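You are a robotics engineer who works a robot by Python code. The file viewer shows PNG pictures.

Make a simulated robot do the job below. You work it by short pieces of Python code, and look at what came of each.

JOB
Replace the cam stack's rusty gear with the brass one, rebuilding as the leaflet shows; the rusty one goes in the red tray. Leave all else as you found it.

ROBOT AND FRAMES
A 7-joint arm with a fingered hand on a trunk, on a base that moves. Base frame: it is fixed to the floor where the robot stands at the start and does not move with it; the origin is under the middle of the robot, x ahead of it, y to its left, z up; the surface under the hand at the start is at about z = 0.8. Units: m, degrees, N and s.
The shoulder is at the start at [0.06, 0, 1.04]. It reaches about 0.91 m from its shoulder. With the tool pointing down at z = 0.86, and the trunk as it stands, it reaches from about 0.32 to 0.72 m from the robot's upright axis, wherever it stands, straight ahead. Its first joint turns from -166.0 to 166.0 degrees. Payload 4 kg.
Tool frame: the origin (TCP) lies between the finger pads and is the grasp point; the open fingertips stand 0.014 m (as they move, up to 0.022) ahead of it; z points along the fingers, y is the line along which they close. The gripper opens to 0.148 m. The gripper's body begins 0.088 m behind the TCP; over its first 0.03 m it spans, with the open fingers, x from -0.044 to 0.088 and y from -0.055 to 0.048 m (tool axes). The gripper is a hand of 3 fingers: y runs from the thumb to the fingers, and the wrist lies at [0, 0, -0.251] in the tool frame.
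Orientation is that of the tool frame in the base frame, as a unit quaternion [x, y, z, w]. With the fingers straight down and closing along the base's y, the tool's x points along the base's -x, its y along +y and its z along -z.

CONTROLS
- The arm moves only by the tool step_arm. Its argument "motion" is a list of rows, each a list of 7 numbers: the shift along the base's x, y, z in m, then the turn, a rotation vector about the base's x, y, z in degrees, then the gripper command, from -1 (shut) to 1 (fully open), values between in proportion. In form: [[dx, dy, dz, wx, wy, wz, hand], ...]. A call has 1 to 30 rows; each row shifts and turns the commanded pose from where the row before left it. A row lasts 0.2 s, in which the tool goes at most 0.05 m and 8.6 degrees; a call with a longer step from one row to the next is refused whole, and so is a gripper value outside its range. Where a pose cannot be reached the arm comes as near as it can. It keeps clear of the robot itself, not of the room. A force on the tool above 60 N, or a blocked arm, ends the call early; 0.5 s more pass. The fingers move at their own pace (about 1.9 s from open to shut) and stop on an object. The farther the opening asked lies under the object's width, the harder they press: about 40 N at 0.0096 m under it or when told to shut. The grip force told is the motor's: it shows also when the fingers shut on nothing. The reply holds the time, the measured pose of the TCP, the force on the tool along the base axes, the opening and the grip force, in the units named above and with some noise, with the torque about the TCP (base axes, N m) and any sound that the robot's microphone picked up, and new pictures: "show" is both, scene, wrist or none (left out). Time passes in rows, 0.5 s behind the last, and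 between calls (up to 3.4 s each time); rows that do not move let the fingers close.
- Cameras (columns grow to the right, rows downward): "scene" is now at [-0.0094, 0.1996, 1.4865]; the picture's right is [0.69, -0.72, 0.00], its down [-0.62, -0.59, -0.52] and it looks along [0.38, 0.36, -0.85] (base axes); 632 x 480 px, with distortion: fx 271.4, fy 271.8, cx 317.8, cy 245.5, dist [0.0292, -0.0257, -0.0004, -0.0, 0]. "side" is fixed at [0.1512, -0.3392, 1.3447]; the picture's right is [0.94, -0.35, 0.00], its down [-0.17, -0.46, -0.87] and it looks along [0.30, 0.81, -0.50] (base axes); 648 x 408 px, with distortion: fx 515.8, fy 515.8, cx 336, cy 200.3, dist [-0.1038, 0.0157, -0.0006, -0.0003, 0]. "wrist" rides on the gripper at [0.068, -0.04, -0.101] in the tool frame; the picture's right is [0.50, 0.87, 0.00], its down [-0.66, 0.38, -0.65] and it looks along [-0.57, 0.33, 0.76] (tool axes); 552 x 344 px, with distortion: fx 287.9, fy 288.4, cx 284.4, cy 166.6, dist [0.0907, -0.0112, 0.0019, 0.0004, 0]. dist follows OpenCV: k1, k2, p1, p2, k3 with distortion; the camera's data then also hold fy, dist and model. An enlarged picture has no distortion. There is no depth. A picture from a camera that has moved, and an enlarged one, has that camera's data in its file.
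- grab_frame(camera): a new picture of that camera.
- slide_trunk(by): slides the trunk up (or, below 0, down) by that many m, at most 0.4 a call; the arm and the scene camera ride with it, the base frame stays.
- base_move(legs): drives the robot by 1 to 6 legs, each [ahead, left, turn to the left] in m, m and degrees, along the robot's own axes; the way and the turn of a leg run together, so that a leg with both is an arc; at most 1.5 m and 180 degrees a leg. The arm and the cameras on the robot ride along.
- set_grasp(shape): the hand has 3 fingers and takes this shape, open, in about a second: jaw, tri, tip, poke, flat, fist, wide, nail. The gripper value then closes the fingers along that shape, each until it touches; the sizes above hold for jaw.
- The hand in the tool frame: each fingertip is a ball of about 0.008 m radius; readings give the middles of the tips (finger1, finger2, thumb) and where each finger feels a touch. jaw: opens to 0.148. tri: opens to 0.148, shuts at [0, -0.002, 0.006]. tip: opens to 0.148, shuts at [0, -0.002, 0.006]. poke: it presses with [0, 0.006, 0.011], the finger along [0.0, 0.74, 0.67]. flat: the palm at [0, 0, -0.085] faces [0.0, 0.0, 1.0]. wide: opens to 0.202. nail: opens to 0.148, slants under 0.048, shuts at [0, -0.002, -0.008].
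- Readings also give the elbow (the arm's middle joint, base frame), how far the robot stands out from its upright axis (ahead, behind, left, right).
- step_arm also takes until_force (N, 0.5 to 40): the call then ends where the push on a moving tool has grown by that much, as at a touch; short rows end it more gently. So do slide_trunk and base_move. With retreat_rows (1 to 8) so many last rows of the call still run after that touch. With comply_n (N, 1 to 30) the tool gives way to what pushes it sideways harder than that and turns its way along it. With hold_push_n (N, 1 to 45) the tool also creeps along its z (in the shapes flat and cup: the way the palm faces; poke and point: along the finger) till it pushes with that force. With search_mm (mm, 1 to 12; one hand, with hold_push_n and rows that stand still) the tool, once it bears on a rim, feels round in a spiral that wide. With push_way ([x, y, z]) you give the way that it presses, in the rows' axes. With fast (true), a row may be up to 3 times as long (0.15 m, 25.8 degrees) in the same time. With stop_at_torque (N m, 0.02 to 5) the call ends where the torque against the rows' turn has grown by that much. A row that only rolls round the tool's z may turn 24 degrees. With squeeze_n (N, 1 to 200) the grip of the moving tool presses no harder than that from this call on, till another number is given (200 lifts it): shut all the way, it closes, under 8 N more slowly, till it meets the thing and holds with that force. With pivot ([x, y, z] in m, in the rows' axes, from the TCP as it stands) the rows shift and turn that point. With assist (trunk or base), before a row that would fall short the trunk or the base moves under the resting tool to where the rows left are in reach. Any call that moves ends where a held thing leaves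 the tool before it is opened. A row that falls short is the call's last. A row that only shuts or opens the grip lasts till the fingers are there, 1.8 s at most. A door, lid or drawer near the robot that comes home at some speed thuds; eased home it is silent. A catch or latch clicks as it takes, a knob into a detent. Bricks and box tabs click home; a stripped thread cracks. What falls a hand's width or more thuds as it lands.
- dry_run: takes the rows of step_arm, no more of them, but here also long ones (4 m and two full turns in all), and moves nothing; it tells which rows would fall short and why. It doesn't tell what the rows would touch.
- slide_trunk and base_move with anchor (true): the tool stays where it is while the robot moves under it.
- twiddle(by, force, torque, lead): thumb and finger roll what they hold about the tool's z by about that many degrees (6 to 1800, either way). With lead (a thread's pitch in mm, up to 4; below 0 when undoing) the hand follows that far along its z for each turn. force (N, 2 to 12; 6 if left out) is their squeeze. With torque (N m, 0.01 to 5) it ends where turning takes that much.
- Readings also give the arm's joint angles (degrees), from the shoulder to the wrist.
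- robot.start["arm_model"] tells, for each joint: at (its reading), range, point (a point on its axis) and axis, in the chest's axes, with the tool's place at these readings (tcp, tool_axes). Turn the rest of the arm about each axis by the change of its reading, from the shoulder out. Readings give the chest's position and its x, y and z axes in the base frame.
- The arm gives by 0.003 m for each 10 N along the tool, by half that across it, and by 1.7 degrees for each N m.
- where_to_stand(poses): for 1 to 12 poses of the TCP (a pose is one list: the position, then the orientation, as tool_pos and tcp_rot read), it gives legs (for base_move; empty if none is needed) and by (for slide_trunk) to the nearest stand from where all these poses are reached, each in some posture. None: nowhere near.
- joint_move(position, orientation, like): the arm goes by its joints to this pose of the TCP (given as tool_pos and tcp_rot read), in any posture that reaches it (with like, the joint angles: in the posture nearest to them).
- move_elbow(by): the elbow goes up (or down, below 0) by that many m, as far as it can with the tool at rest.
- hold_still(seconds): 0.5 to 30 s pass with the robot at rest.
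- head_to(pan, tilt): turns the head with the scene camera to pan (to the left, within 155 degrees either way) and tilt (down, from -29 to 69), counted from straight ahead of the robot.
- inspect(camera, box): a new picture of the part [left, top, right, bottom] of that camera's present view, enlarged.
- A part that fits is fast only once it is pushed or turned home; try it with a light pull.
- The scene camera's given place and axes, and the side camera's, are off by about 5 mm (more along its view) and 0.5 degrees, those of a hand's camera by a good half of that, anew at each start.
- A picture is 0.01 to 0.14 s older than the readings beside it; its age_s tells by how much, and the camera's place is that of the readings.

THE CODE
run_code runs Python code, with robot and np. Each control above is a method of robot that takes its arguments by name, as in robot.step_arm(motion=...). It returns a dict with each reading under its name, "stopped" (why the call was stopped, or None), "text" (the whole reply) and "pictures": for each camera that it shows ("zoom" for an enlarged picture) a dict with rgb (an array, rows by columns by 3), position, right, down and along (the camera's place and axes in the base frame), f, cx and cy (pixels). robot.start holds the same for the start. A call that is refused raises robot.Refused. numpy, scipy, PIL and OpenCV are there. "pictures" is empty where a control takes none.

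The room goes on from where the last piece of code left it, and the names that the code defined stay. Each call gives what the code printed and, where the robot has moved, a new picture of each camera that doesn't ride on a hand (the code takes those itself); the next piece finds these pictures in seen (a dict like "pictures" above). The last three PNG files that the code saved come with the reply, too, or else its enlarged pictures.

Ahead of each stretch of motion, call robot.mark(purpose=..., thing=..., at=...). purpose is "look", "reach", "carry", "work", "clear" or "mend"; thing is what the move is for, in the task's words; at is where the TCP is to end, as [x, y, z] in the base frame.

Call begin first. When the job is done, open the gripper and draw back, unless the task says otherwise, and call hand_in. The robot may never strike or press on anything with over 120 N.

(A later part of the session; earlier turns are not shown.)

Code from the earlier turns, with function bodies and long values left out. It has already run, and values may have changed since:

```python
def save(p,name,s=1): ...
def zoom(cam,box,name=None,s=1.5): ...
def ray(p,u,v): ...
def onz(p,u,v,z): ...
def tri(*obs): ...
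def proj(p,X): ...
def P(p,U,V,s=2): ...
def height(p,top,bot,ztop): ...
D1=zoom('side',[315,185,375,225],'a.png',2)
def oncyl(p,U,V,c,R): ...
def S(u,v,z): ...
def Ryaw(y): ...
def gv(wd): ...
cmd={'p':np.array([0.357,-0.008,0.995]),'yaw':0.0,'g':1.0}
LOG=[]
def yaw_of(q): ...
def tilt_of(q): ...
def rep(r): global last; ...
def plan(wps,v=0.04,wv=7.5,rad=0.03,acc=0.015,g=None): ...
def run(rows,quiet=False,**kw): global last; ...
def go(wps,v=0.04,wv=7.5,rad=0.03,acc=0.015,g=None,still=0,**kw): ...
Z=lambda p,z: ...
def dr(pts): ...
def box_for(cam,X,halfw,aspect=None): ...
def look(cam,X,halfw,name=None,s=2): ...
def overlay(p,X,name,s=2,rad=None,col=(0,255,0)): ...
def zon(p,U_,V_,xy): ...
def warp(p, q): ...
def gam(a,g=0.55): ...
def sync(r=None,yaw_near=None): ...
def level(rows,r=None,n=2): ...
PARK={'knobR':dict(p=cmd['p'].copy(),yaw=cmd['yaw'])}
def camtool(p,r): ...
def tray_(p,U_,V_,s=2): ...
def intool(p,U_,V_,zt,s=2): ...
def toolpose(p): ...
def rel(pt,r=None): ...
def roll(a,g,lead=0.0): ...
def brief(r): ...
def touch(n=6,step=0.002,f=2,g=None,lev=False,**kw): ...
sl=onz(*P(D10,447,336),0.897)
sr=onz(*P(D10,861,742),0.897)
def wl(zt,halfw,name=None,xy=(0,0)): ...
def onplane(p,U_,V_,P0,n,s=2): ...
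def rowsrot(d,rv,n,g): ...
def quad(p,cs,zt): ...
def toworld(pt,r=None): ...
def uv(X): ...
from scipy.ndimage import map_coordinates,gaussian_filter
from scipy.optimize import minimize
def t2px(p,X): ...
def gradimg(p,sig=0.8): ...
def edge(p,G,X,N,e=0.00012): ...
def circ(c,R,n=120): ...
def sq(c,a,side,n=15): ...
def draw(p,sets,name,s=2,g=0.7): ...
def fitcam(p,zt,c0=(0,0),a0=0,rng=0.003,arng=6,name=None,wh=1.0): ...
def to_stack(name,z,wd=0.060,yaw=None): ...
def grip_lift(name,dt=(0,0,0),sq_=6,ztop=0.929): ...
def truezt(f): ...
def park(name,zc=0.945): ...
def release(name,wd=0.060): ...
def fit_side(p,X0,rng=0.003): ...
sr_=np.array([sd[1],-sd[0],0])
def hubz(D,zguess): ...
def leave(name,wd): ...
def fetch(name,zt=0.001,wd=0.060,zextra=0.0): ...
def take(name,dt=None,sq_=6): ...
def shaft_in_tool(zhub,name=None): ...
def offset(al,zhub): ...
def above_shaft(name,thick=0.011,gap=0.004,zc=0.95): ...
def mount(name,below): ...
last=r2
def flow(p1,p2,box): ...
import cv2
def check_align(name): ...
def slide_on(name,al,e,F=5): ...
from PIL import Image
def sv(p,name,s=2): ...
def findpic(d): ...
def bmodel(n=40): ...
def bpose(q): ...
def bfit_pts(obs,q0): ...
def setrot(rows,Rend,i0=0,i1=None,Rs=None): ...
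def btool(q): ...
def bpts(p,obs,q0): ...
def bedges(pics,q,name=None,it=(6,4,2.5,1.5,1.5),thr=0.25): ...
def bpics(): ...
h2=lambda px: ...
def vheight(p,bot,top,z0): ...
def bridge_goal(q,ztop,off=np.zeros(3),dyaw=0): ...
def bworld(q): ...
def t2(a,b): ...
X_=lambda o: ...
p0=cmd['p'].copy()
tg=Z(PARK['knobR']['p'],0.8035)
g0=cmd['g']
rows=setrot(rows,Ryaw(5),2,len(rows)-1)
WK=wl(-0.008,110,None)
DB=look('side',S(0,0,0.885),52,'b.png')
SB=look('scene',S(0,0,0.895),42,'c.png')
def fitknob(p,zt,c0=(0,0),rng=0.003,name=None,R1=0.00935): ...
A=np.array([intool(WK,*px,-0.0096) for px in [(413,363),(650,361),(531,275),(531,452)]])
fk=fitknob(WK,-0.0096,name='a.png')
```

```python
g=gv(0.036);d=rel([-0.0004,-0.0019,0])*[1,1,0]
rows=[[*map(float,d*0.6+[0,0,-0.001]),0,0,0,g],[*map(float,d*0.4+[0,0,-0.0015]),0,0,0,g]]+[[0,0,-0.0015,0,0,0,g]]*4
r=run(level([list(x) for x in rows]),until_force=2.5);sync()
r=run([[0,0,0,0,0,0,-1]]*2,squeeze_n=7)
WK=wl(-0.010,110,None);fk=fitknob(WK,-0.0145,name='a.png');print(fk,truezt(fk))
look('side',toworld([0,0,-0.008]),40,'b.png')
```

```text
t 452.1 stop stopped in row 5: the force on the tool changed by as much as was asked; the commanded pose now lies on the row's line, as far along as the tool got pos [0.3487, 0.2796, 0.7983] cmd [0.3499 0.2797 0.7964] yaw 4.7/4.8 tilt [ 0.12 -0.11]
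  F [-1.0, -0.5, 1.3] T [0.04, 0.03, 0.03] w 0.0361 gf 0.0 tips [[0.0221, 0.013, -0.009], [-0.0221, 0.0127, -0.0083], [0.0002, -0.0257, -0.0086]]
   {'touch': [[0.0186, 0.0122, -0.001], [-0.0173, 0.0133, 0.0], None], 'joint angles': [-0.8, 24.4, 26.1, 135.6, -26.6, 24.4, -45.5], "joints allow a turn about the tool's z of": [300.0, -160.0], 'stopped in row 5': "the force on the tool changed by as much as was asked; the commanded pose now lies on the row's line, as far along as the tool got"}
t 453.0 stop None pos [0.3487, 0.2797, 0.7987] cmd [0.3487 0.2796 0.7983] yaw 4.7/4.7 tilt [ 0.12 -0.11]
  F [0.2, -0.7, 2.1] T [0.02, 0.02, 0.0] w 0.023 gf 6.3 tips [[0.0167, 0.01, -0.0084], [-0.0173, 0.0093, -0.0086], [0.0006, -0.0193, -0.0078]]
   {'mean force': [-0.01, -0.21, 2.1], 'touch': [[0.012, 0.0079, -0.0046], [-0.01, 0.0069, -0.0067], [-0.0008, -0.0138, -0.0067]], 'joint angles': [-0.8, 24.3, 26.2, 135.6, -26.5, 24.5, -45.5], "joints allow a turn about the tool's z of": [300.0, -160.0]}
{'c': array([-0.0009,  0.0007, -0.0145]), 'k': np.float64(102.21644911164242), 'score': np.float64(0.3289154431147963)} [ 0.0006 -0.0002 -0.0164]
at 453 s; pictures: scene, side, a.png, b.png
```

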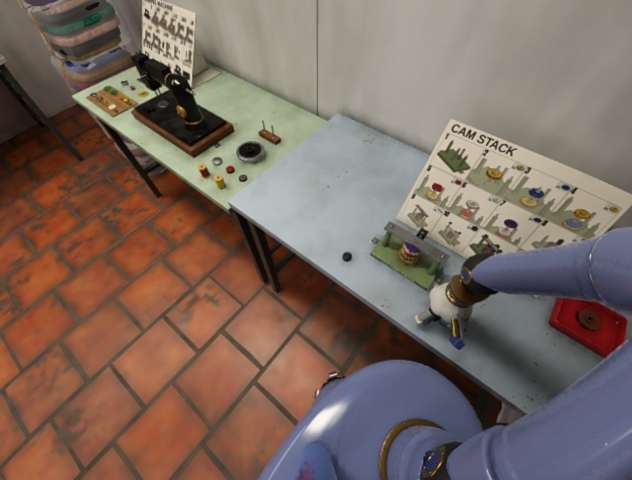

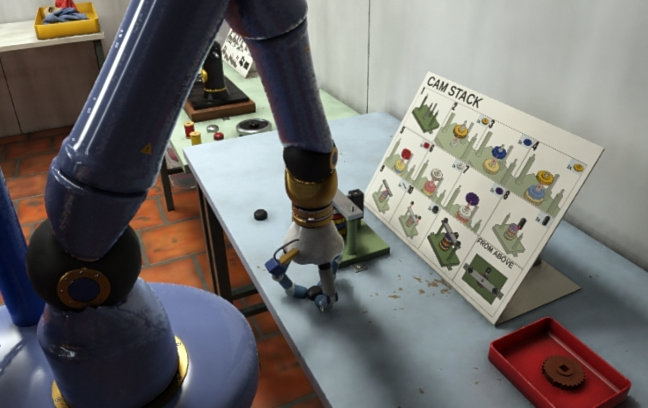

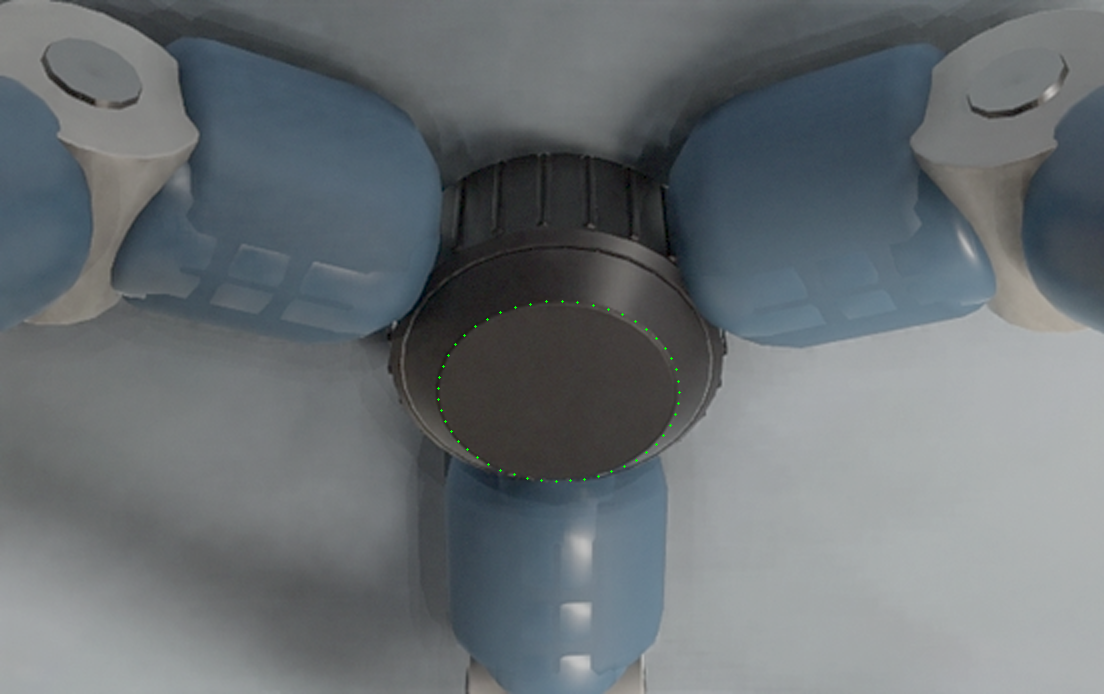

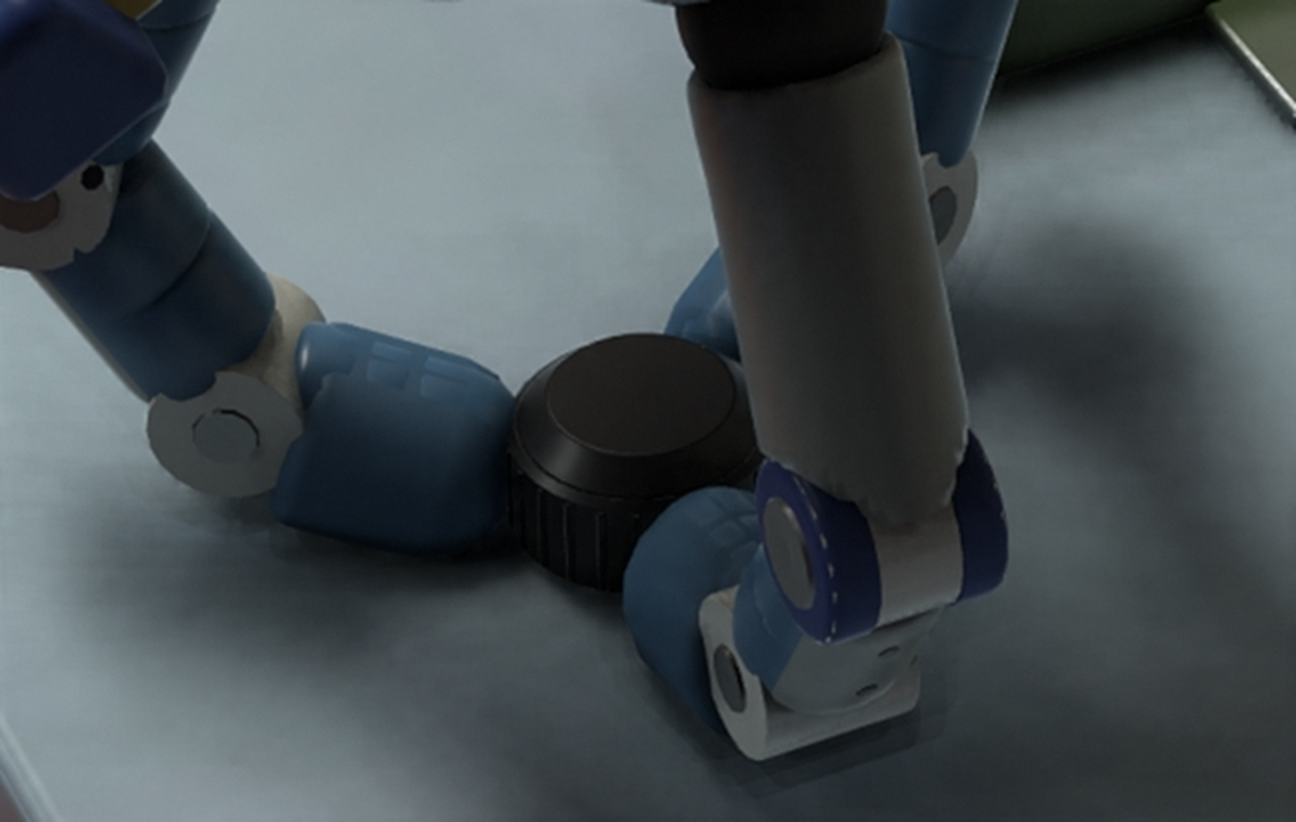

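```python
YA,YE=120,-200
tg=Z(np.array([0.4425,0.3536,0]),0.9128)
robot.mark(purpose='carry',thing='right knob',at=[float(tg[0]),float(tg[1]),0.905])
sync();p0=cmd['p'].copy()
rows=plan([(Z(p0*0.9+tg*0.1,0.925),None),(Z(tg,0.925),None),(tg,None)],v=0.019,rad=0.035,acc=0.008,g=-1);print(len(rows))
rows=setrot(rows,Ryaw(YA),0,len(rows))
dr=robot.dry_run(motion=rows+[[0,0,-0.008,0,0,0,-1]]+[[0,0,0,0,0,(YE-YA)/4,-1]]*4);print(dr['text'])
r=run(rows);sync()
WK=wl(-0.004,130,None);fk=fitknob(WK,-0.0155,name='a.png');print(fk,truezt(fk))
DK=look('side',Z(sr,0.912),26,None);SK=look('scene',Z(sr,0.912),20,None)
def svg(p,name,g=0.6): Image.fromarray(cv2.resize(gam(p['rgb'],g),None,fx=2,fy=2,interpolation=cv2.INTER_CUBIC)).save(name)
svg(DK,'b.png');svg(SK,'c.png')
```

```text
15
every row is in reach
fingertips at the last pose, as now bent (base frame): [[0.456, 0.339, 0.913], [0.424, 0.35, 0.913], [0.45, 0.373, 0.913]]
t 456.5 stop None pos [0.4438, 0.3534, 0.9139] cmd [0.4425 0.3536 0.9128] yaw 120.5/120.0 tilt [0.21 0.14]
  F [0.3, -0.4, -0.1] T [0.01, -0.01, 0.01] w 0.0235 gf 7.0 tips [[0.0153, 0.0074, -0.0094], [-0.0157, 0.0081, -0.0084], [0.0011, -0.0201, -0.0095]]
   {'touch': [[0.0111, 0.0068, -0.0089], [-0.0104, 0.0055, -0.0093], [-0.0018, -0.0141, -0.009]], 'joint angles': [16.6, 34.0, 58.8, 106.9, -34.1, 58.7, -153.8], "joints allow a turn about the tool's z of": [360.0, -40.0]}
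{'c': array([-0.001 , -0.0004, -0.0155]), 'k': np.float64(102.0), 'score': np.float64(0.3500000000000001)} [ 0.0003 -0.0012 -0.0172]
at 456 s; pictures: scene, side, a.png, b.png, c.png
```

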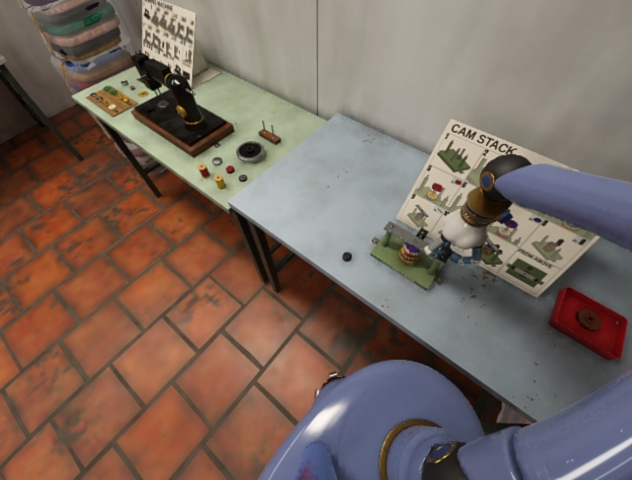

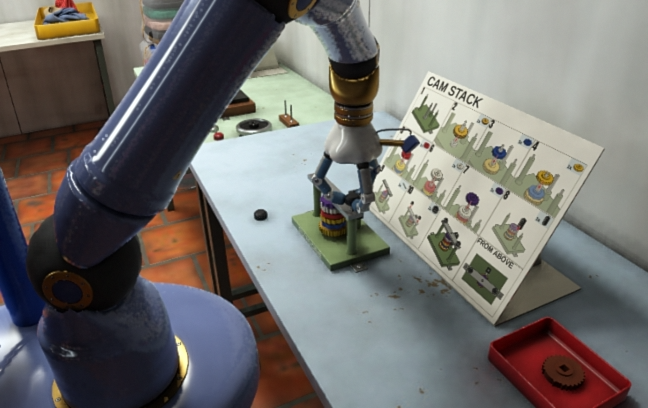

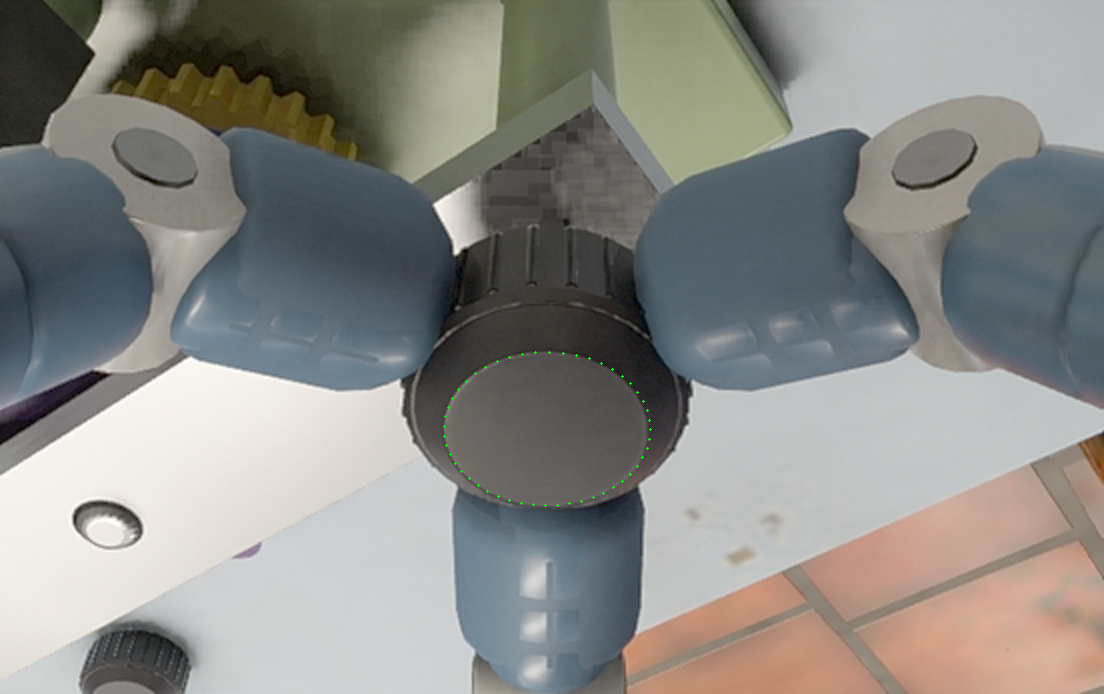

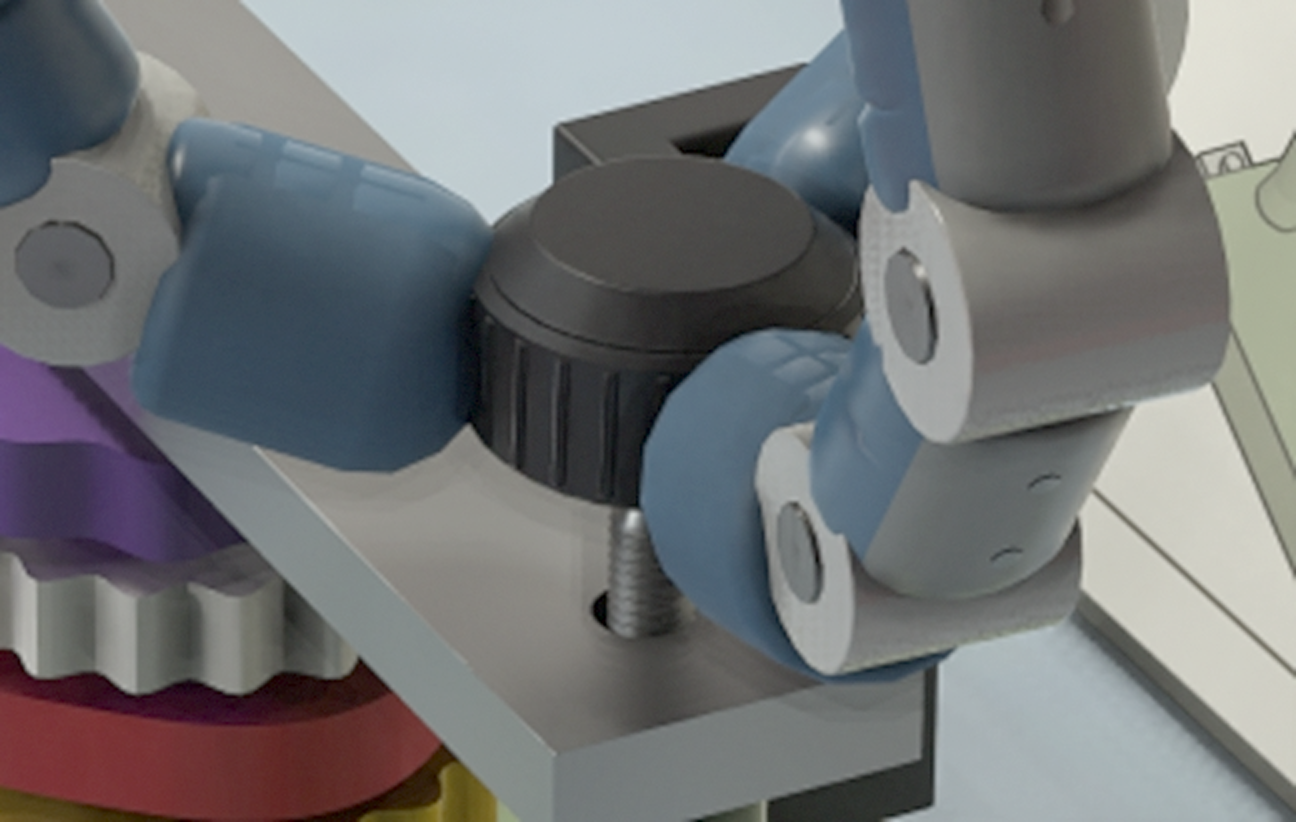

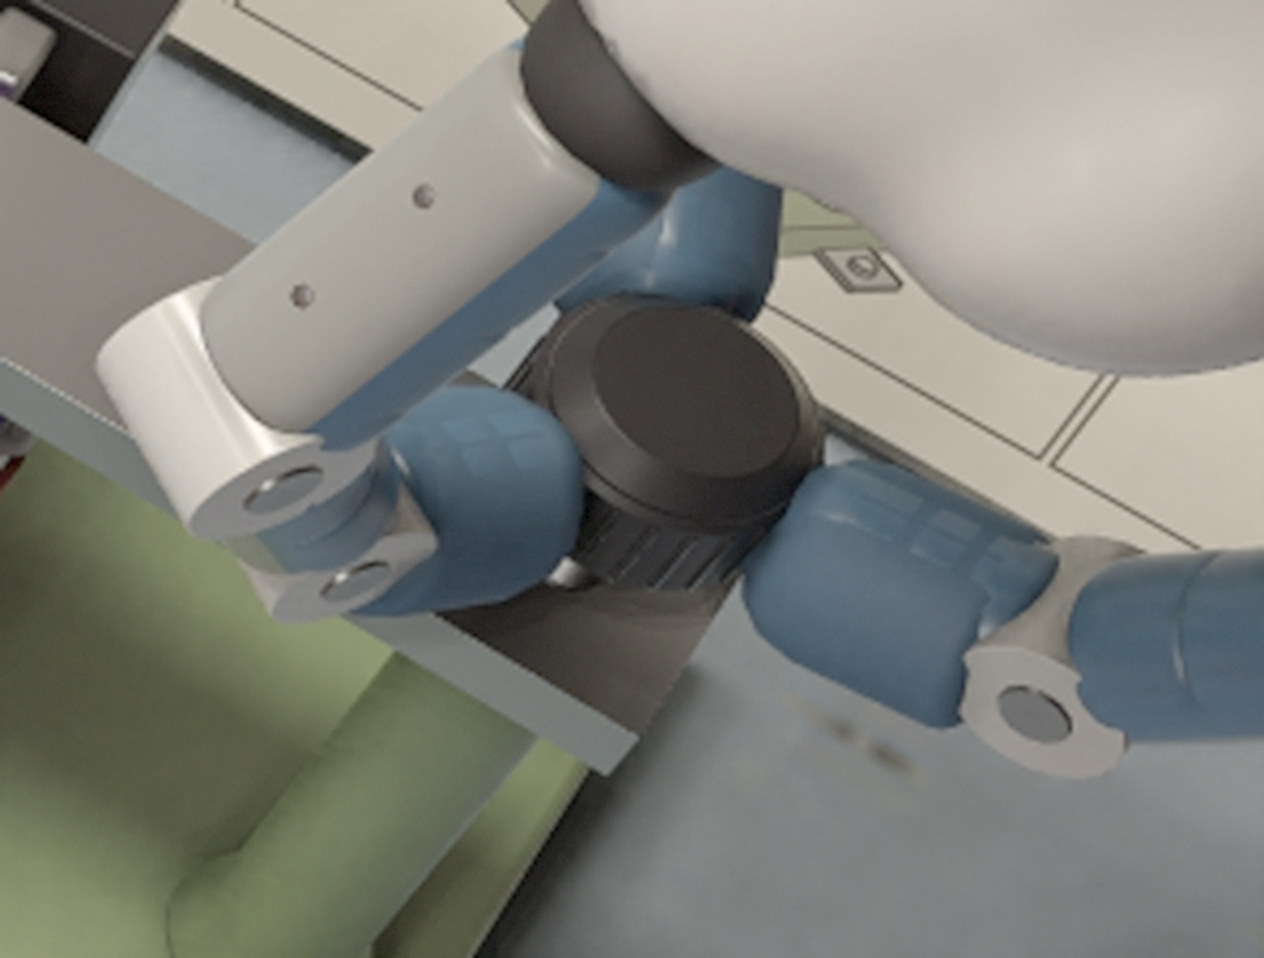

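```python
K=tri(P(DK,671,225),P(SK,697,390));Cn=tri(P(DK,556,757),P(SK,638,737));Co=tri(P(DB,812,645),P(SB,1062,818));ST=tri(P(DB,861,516),P(SB,1050,685))
print(K,Cn,Co,ST,sep='\n')
e=(K[0]-Cn[0])-(ST[0]-Co[0]);print('knob - stud',e,'side lateral',e@sr_)
# wrist lateral: knob top against the post's two sides
wr=rel([0.5,0.866,0]);zt=last['tool_pos'][2]-0.86
pm=(intool(WK,499,100,zt)+intool(WK,615,90,zt))/2
for zt in (0.05,0.06,0.07): 
    pm=(intool(WK,499,100,zt)+intool(WK,615,90,zt))/2;print(zt,rel(fk['c']-pm)@wr,rel(fk['c']-pm)@np.cross(wr,[0,0,1]))
print('tri along wr',e@wr)
print('post top / bridge corner in tool',intool(WK,594,107,last['tool_pos'][2]-0.9015),uv(toworld(intool(WK,594,107,last['tool_pos'][2]-0.9015))),uv(toworld(intool(WK,108,526,last['tool_pos'][2]-0.9034))),uv(toworld(fk['c'])))
```

```text
(array([0.441 , 0.3545, 0.9264]), [0.0001791832904348453, 0.00017918329043469829])
(array([0.4269, 0.339 , 0.8964]), [8.05354400792086e-05, 8.053544007895972e-05])
(array([0.4268, 0.3398, 0.896 ]), [0.0001599812872852968, 0.0001599812872853785])
(array([0.4397, 0.354 , 0.9057]), [7.67712131610115e-05, 7.677121316118693e-05])
knob - stud [0.0013 0.0013 0.0202] side lateral 0.0007731868533293977
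0.05 -0.0011516753322199165 0.0010591785817347867
0.06 -0.0012059452217709013 -0.003969926064481472
0.07 -0.001260215111321889 -0.008999030710697749
tri along wr -0.0018173321246858515
post top / bridge corner in tool [ 0.0175 -0.0057  0.0124] [ 0.0136 -0.0851  0.9015] [ 0.0015 -0.0011  0.9035] [ 0.001  -0.0706  0.9294]
at 456 s; pictures: none, as the robot has not moved
```

```python
rows=[[-0.0011,-0.0009,-0.002,0,0,0,-1]]+[[0,0,-0.002,0,0,0,-1]]*7
r=run(level([list(x) for x in rows]),until_force=3);sync()
DK=look('side',Z(sr,0.908),26,None);svg(DK,'b.png')
WK=wl(-0.004,130,None);fk=fitknob(WK,-0.0155,name='a.png');print(fk,truezt(fk))
def knobtop(D,xy,zg,name=None,zr=0.004):
    """height of the knob's top circle over a stud, from a fixed camera's zoom"""
    G=gradimg(D,0.9)
    def sc(q,e=0.0002):
        c=Z(np.array(xy)+sr_*q[0]/1e3,q[1]/1e3);X,N=circ(c,0.0095,90);a=proj(D,X+N*e);b=proj(D,X-N*e)
        E=np.sqrt(sum((map_coordinates(g,[a[:,1],a[:,0]],order=1,mode='nearest')-map_coordinates(g,[b[:,1],b[:,0]],order=1,mode='nearest'))**2 for g in G))
        return -np.mean(np.minimum(E,0.5))
    b=min((sc([x,z]),x,z) for x in np.arange(-2,2.1,0.2) for z in np.arange(zg-zr,zg+zr,0.0001)*1e3)
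    o=minimize(sc,b[1:],method='Nelder-Mead',options=dict(initial_simplex=np.array(b[1:])+np.array([[0,0],[.1,0],[0,.1]])))
    if name:
        im=cv2.resize(gam(D['rgb'],0.6),None,fx=2,fy=2,interpolation=cv2.INTER_CUBIC)
        for u,v in (proj(D,circ(Z(np.array(xy)+sr_*o.x[0]/1e3,o.x[1]/1e3),0.0095,40)[0])+0.5)*2-0.5: cv2.circle(im,(int(round(u)),int(round(v))),2,(0,255,0),-1)
        Image.fromarray(im).save(name)
    return round(o.x[0],2),round(o.x[1]/1e3,5),round(-o.fun,2)
print(knobtop(DK,sr,0.915,'b.png'))
print('seated reference',knobtop(D1,sr,0.911,'c.png',0.002),knobtop(D1,sl,0.911,None,0.002))
```

```text
t 458.5 stop stopped in row 7: the force on the tool changed by as much as was asked; the commanded pose now lies on the row's line, as far along as the tool got pos [0.442, 0.3529, 0.9031] cmd [0.4427 0.3525 0.8979] yaw 120.4/120.5 tilt [-0.27 -0.24]
  F [0.5, -1.1, 0.7] T [-0.01, 0.0, 0.0] w 0.0244 gf 7.2 tips [[0.0171, 0.0078, -0.0104], [-0.0159, 0.009, -0.0094], [0.0011, -0.0201, -0.0095]]
   {'touch': [[0.0097, 0.0069, -0.0098], [-0.0113, 0.0064, -0.0083], [-0.0028, -0.0138, -0.0091]], 'joint angles': [15.7, 34.9, 57.7, 107.5, -35.1, 57.7, -153.0], "joints allow a turn about the tool's z of": [360.0, -40.0], 'stopped in row 7': "the force on the tool changed by as much as was asked; the commanded pose now lies on the row's line, as far along as the tool got"}
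{'c': array([-0.0016,  0.0002, -0.0155]), 'k': np.float64(101.84606481481481), 'score': np.float64(0.3500000000000001)} [-0.0004 -0.0005 -0.017 ]
(np.float64(-0.39), np.float64(0.9161), np.float64(0.48))
seated reference (np.float64(-0.28), np.float64(0.91231), np.float64(0.47)) (np.float64(1.86), np.float64(0.91226), np.float64(0.06))
at 458 s; pictures: scene, side, a.png, b.png, c.png
```

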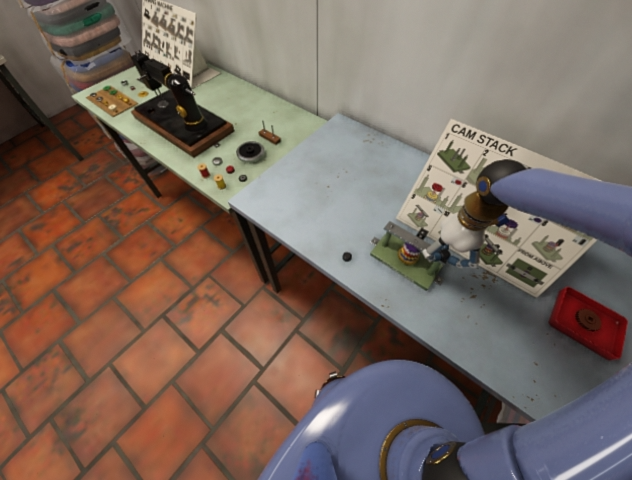

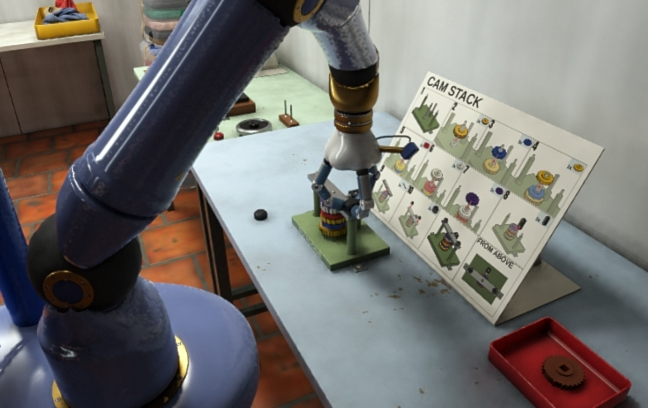

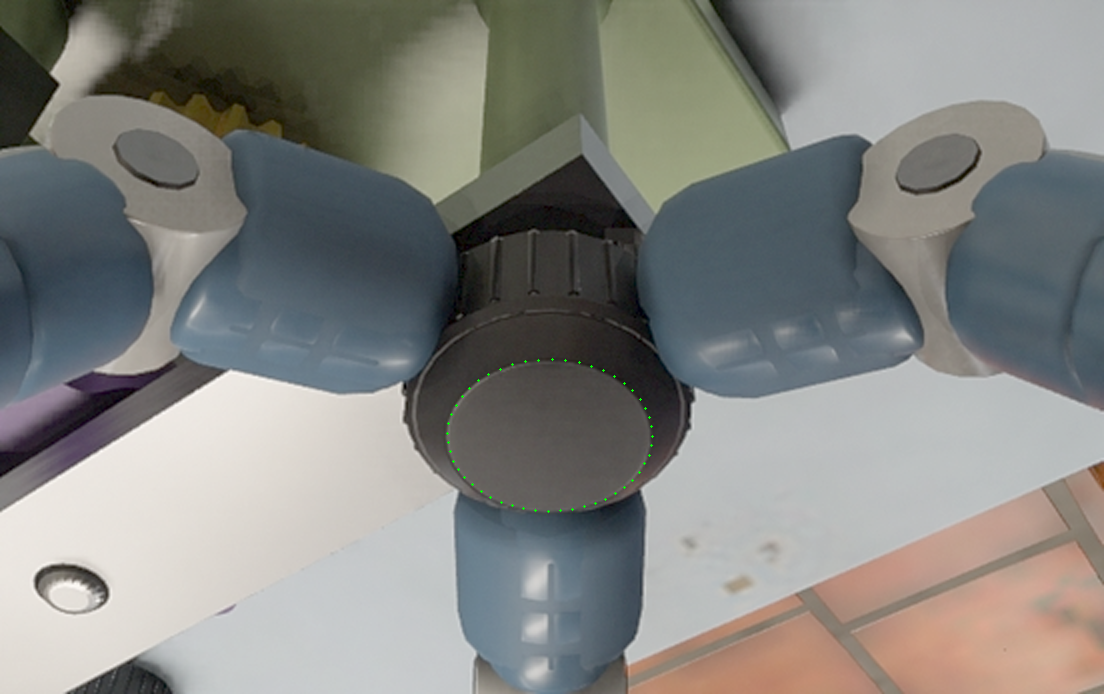

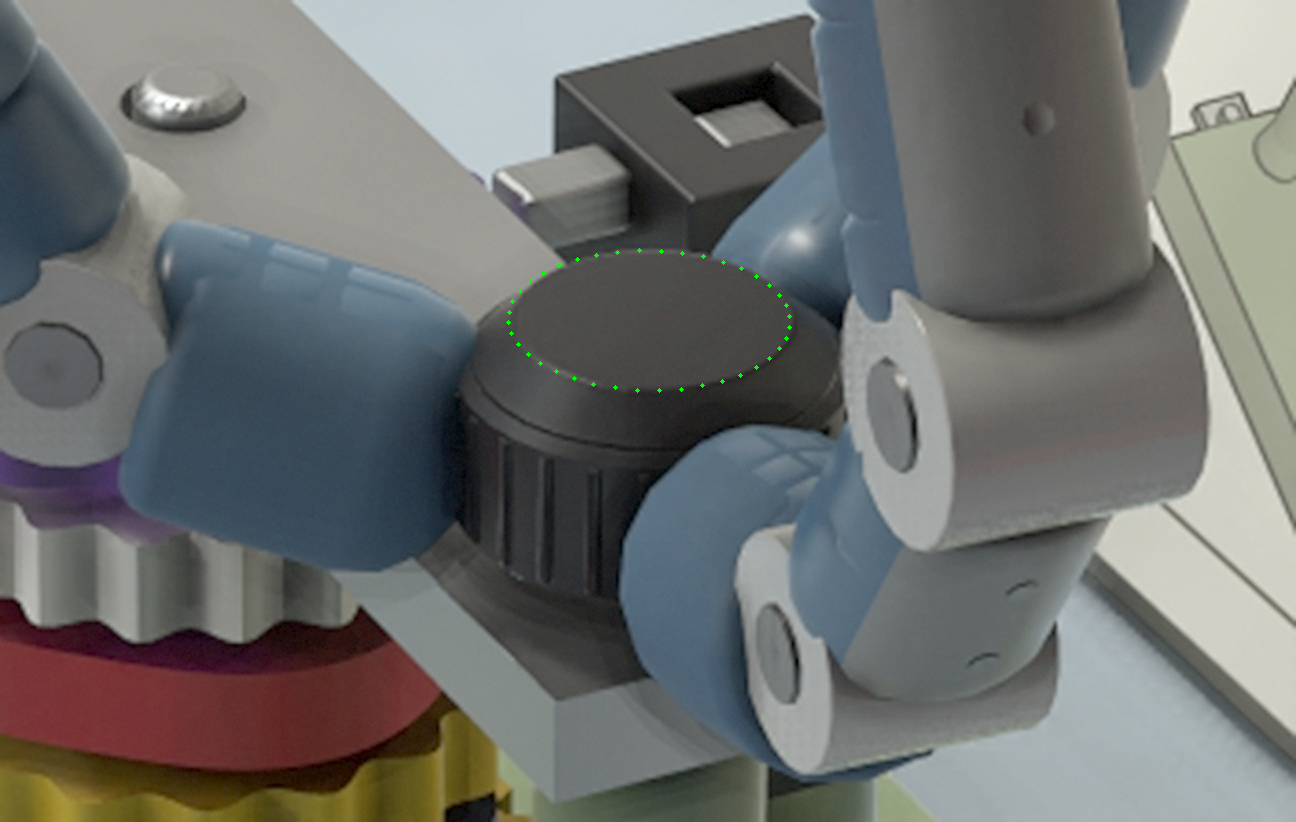

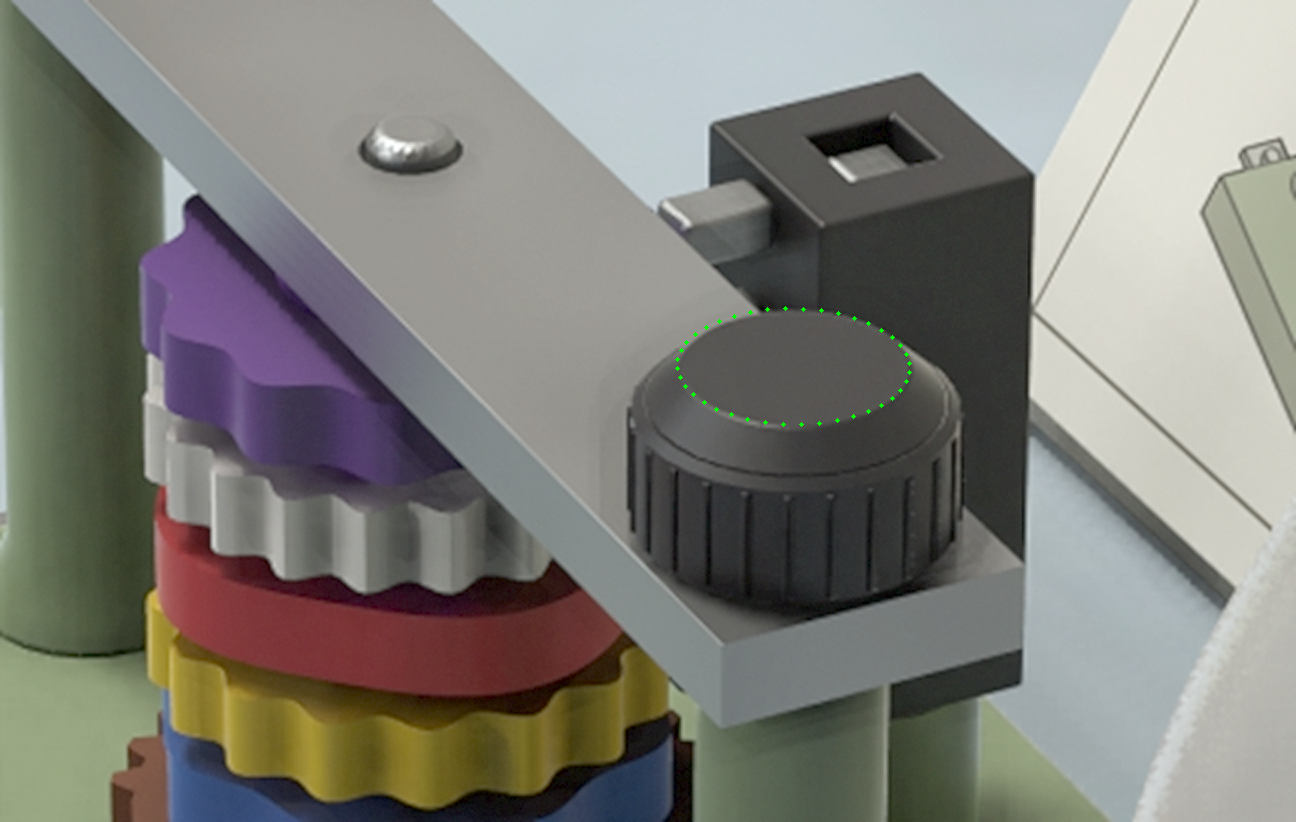

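```python
robot.mark(purpose='work',thing='right knob',at=[0.442,0.353,0.901])
r=run(roll(YE-cmd['yaw'],-1),quiet=True,hold_push_n=2.5,stop_at_torque=0.15,squeeze_n=8);brief(r);print(r['text'])
DK=look('side',Z(sr,0.908),26,None);print(knobtop(DK,sr,0.915,'b.png'))
```

```text
461.9 None [0.4424, 0.3532, 0.9011] yaw 159.5 F [2.5, 0.4, 2.4] T [0.01, 0.03, 0.04] w 0.0238 gf 7.4 [-38.5, 23.1, -12.8, 107.8, 6.6, 49.8, 132.9] [0.1944, 0.2449, 1.3351] []
t: 461.9
tool_pos: [0.4424, 0.3532, 0.9011]
tcp_rot: [0.984, -0.178, -0.001, -0.001]
wrist_force: [2.5, 0.4, 2.4]
torque: [0.01, 0.03, 0.04]
width: 0.0238
gripper_force: 7.4
shape: nail
fingertips: [[0.0171, 0.0078, -0.0104], [-0.0151, 0.0079, -0.0096], [0.0011, -0.0201, -0.0095]]
touch: [[0.0108, 0.0075, -0.0091], [-0.0112, 0.0062, -0.0086], [-0.001, -0.0149, -0.0086]]
joint angles: [-38.5, 23.1, -12.8, 107.8, 6.6, 49.8, 132.9]
elbow: [0.1944, 0.2449, 1.3351]
joints allow a turn about the tool's z of: [80.0, -360.0]
trunk travel left (down, up): [-0.473, 0.117]
robot x, y, heading: [0.0006, 0.1508, -0.0]
stands out: [0.549, 0.285, 0.328, 0.262]
chest position: [0.0003, 0.1495, 1.0366]
chest axes: [[1.0, -0.0001, -0.0002], [0.0001, 1.0, 0.0], [0.0002, 0.0, 1.0]]
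head pan, tilt: [43.8, 58.5]
(np.float64(-0.07), np.float64(0.91537), np.float64(0.49))
at 462 s; pictures: scene, side, b.png
```

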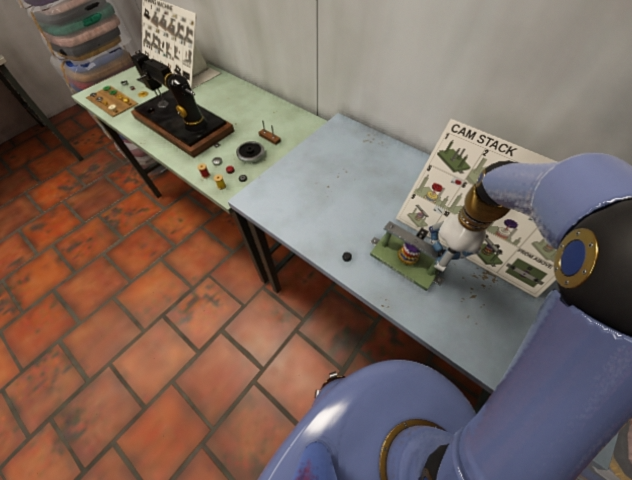

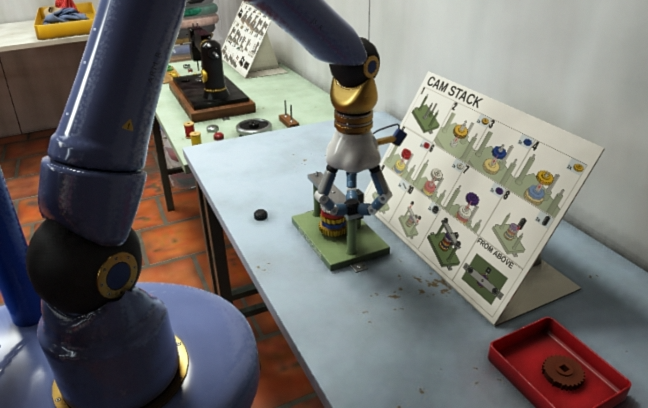

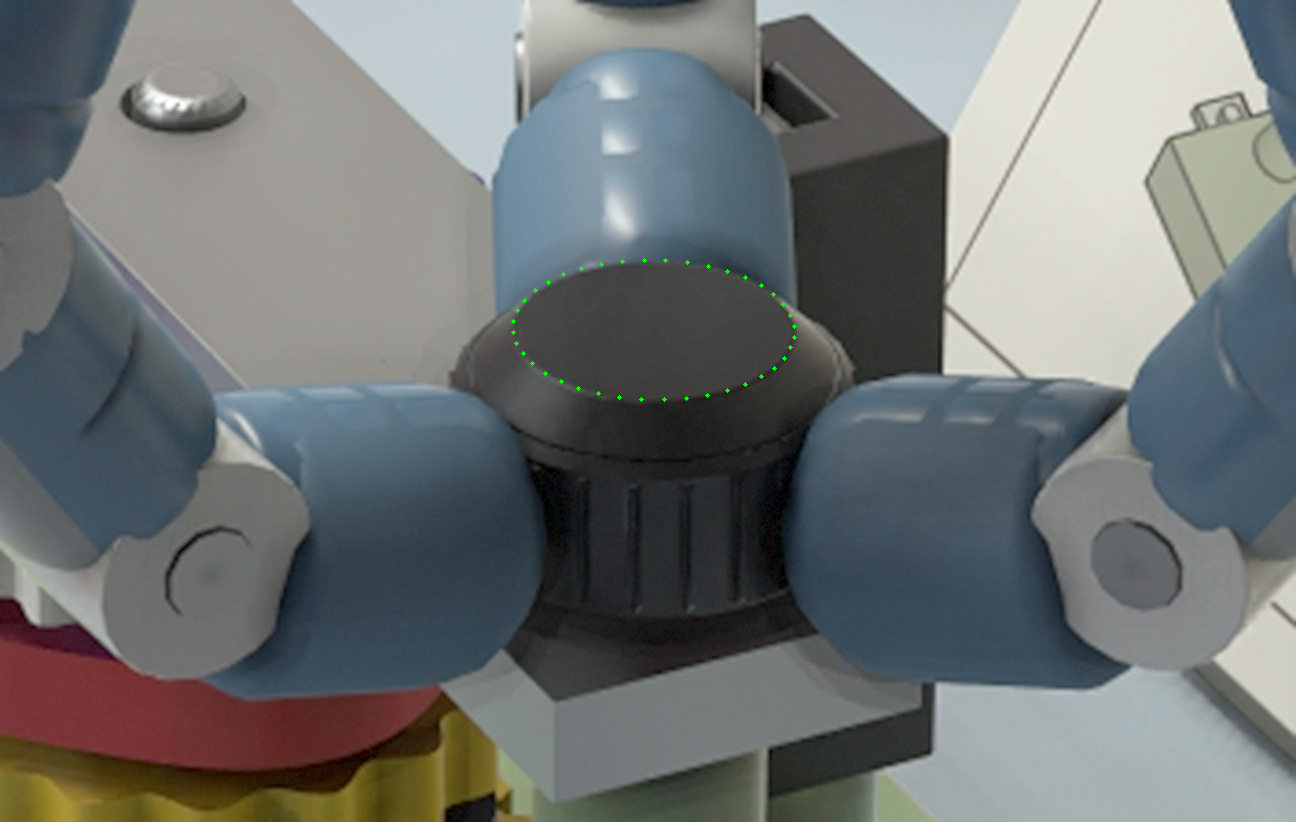

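```python
def stroke(xy,z,ya=YA,ye=YE,tq=0.15,push=2.0,sq_=8):
    sync(yaw_near=cmd['yaw']);g=gv(0.033)
    d=Z(np.array([xy[0],xy[1],0.]),z)-cmd['p']
    back=roll(ya-cmd['yaw'],g)
    for i in range(3): back[i][0:3]=[*map(float,d/3)]
    r=run([[0,0,0,0,0,0,g]]+back+[[0,0,0,0,0,0,-1]],quiet=True,squeeze_n=sq_);brief(r);assert not r['stopped']
    sync(yaw_near=ya)
    r=run(roll(ye-cmd['yaw'],-1),quiet=True,hold_push_n=push,stop_at_torque=tq);brief(r)
    if r['stopped']: sync(yaw_near=(ya+ye)/2)
    return r
XYR=(0.4424,0.3530)
for k in range(2):
    r=stroke(XYR,0.9030-0.0005*k)
    DK=look('side',Z(sr,0.908),26,None);h=knobtop(DK,sr,0.914,'b.png');print(h)
    if r['stopped']: break
```

```text
467.6 None [0.4406, 0.3556, 0.902] yaw 120.0 F [0.0, -0.5, -0.4] T [-0.02, 0.02, 0.01] w 0.0227 gf 6.4 [13.8, 33.4, 54.5, 107.7, -32.5, 56.3, -154.7] [0.2644, 0.1317, 1.3047] []
471.0 None [0.4416, 0.3522, 0.8996] yaw 159.9 F [2.5, -0.4, 0.8] T [-0.02, 0.04, 0.03] w 0.0226 gf 8.0 [-40.6, 23.5, -15.4, 107.8, 8.1, 49.8, 131.3] [0.1902, 0.2481, 1.3378] []
(np.float64(-0.15), np.float64(0.91455), np.float64(0.48))
476.7 None [0.4428, 0.3556, 0.9022] yaw 120.2 F [0.6, -0.8, 0.3] T [-0.01, 0.01, 0.0] w 0.0232 gf 5.5 [12.1, 32.5, 52.4, 107.4, -31.0, 55.8, -156.0] [0.2614, 0.1341, 1.3097] []
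480.2 None [0.4422, 0.3553, 0.9005] yaw 159.9 F [-0.3, -0.6, 0.4] T [-0.03, 0.03, 0.04] w 0.0231 gf 7.8 [-42.0, 23.7, -16.9, 107.7, 8.9, 49.9, 130.9] [0.191, 0.2545, 1.3304] []
(np.float64(-0.06), np.float64(0.91362), np.float64(0.48))
at 480 s; pictures: scene, side, b.png
```

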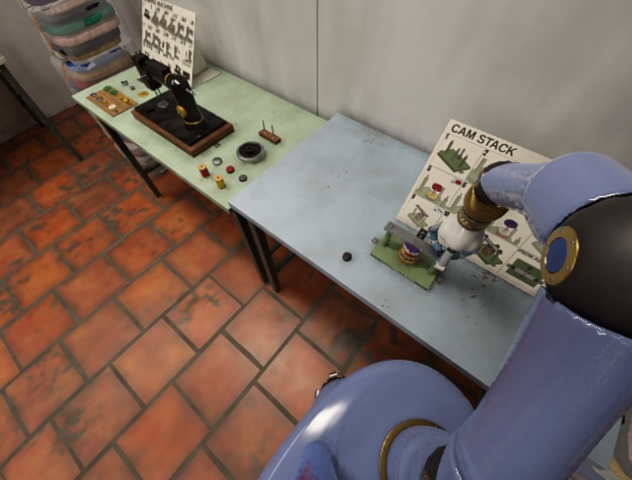

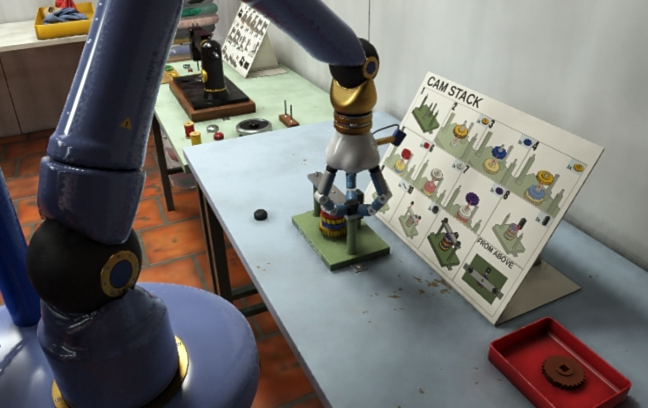

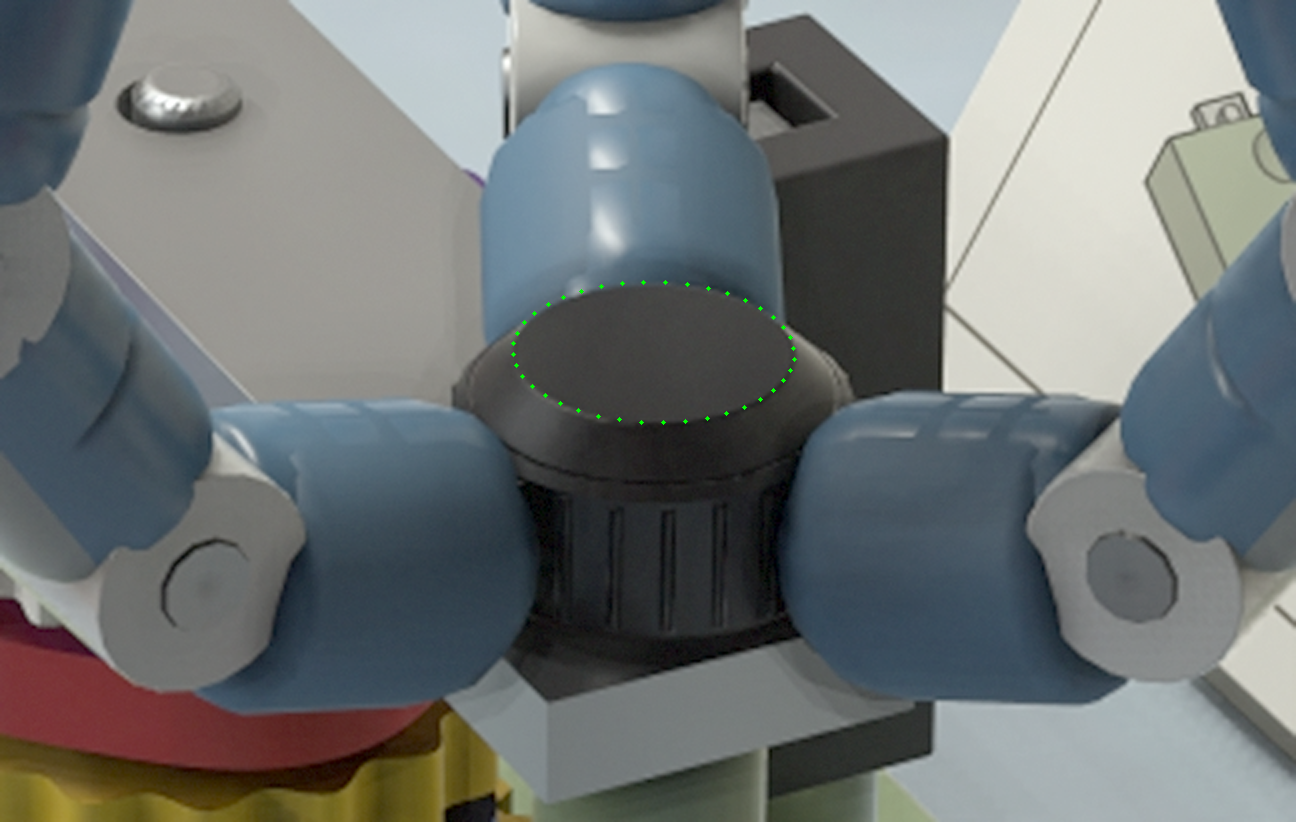

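```python
for k in range(2):
    r=stroke((0.4424,0.3535),0.9030,push=1.5,sq_=8+2*k,tq=0.18)
    DK=look('side',Z(sr,0.908),26,None);h=knobtop(DK,sr,0.913,'b.png');print(h,r.get('touch'),r['fingertips'])
    if r['stopped']: break
```

```text
485.9 None [0.4436, 0.3521, 0.9001] yaw 120.1 F [-0.6, -0.8, -0.4] T [0.04, 0.01, -0.01] w 0.023 gf 5.8 [11.6, 31.9, 51.1, 107.5, -30.0, 55.4, -156.9] [0.2578, 0.1371, 1.3114] []
489.4 None [0.4439, 0.3531, 0.9002] yaw 160.0 F [1.3, 1.3, 2.8] T [-0.01, -0.04, 0.05] w 0.023 gf 8.2 [-42.7, 24.0, -17.9, 107.5, 9.2, 50.0, 130.3] [0.1928, 0.2564, 1.3306] []
(np.float64(0.05), np.float64(0.91272), np.float64(0.48)) [[0.0099, 0.0067, -0.0077], [-0.0121, 0.0068, -0.0089], [-0.0013, -0.0135, -0.0086]] [[0.0148, 0.0078, -0.0082], [-0.0172, 0.0092, -0.0095], [-0.0005, -0.019, -0.0088]]
494.9 None [0.441, 0.3542, 0.9009] yaw 120.4 F [-0.8, -0.6, 0.3] T [-0.04, 0.03, 0.0] w 0.0236 gf 7.1 [10.6, 31.5, 50.3, 107.6, -29.6, 55.3, -157.2] [0.2569, 0.1397, 1.3107] []
498.5 stopped in row 15: the torque grew by the amount asked; the commanded pose is now the measured one [0.4427, 0.3513, 0.899] yaw 168.4 F [2.5, -3.6, -0.2] T [0.0, 0.04, 0.21] w 0.0227 gf 9.9 [-41.5, 23.6, -16.6, 108.0, 8.5, 49.5, 122.4] [0.1923, 0.2498, 1.3339] []
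(np.float64(-0.02), np.float64(0.91219), np.float64(0.48)) [[0.0073, 0.0068, -0.0105], [-0.0112, 0.0067, -0.0023], [-0.0005, -0.0157, -0.0083]] [[0.0129, 0.0093, -0.009], [-0.0128, 0.0137, -0.009], [-0.0004, -0.0197, -0.0093]]
at 499 s; pictures: scene, side, b.png
```

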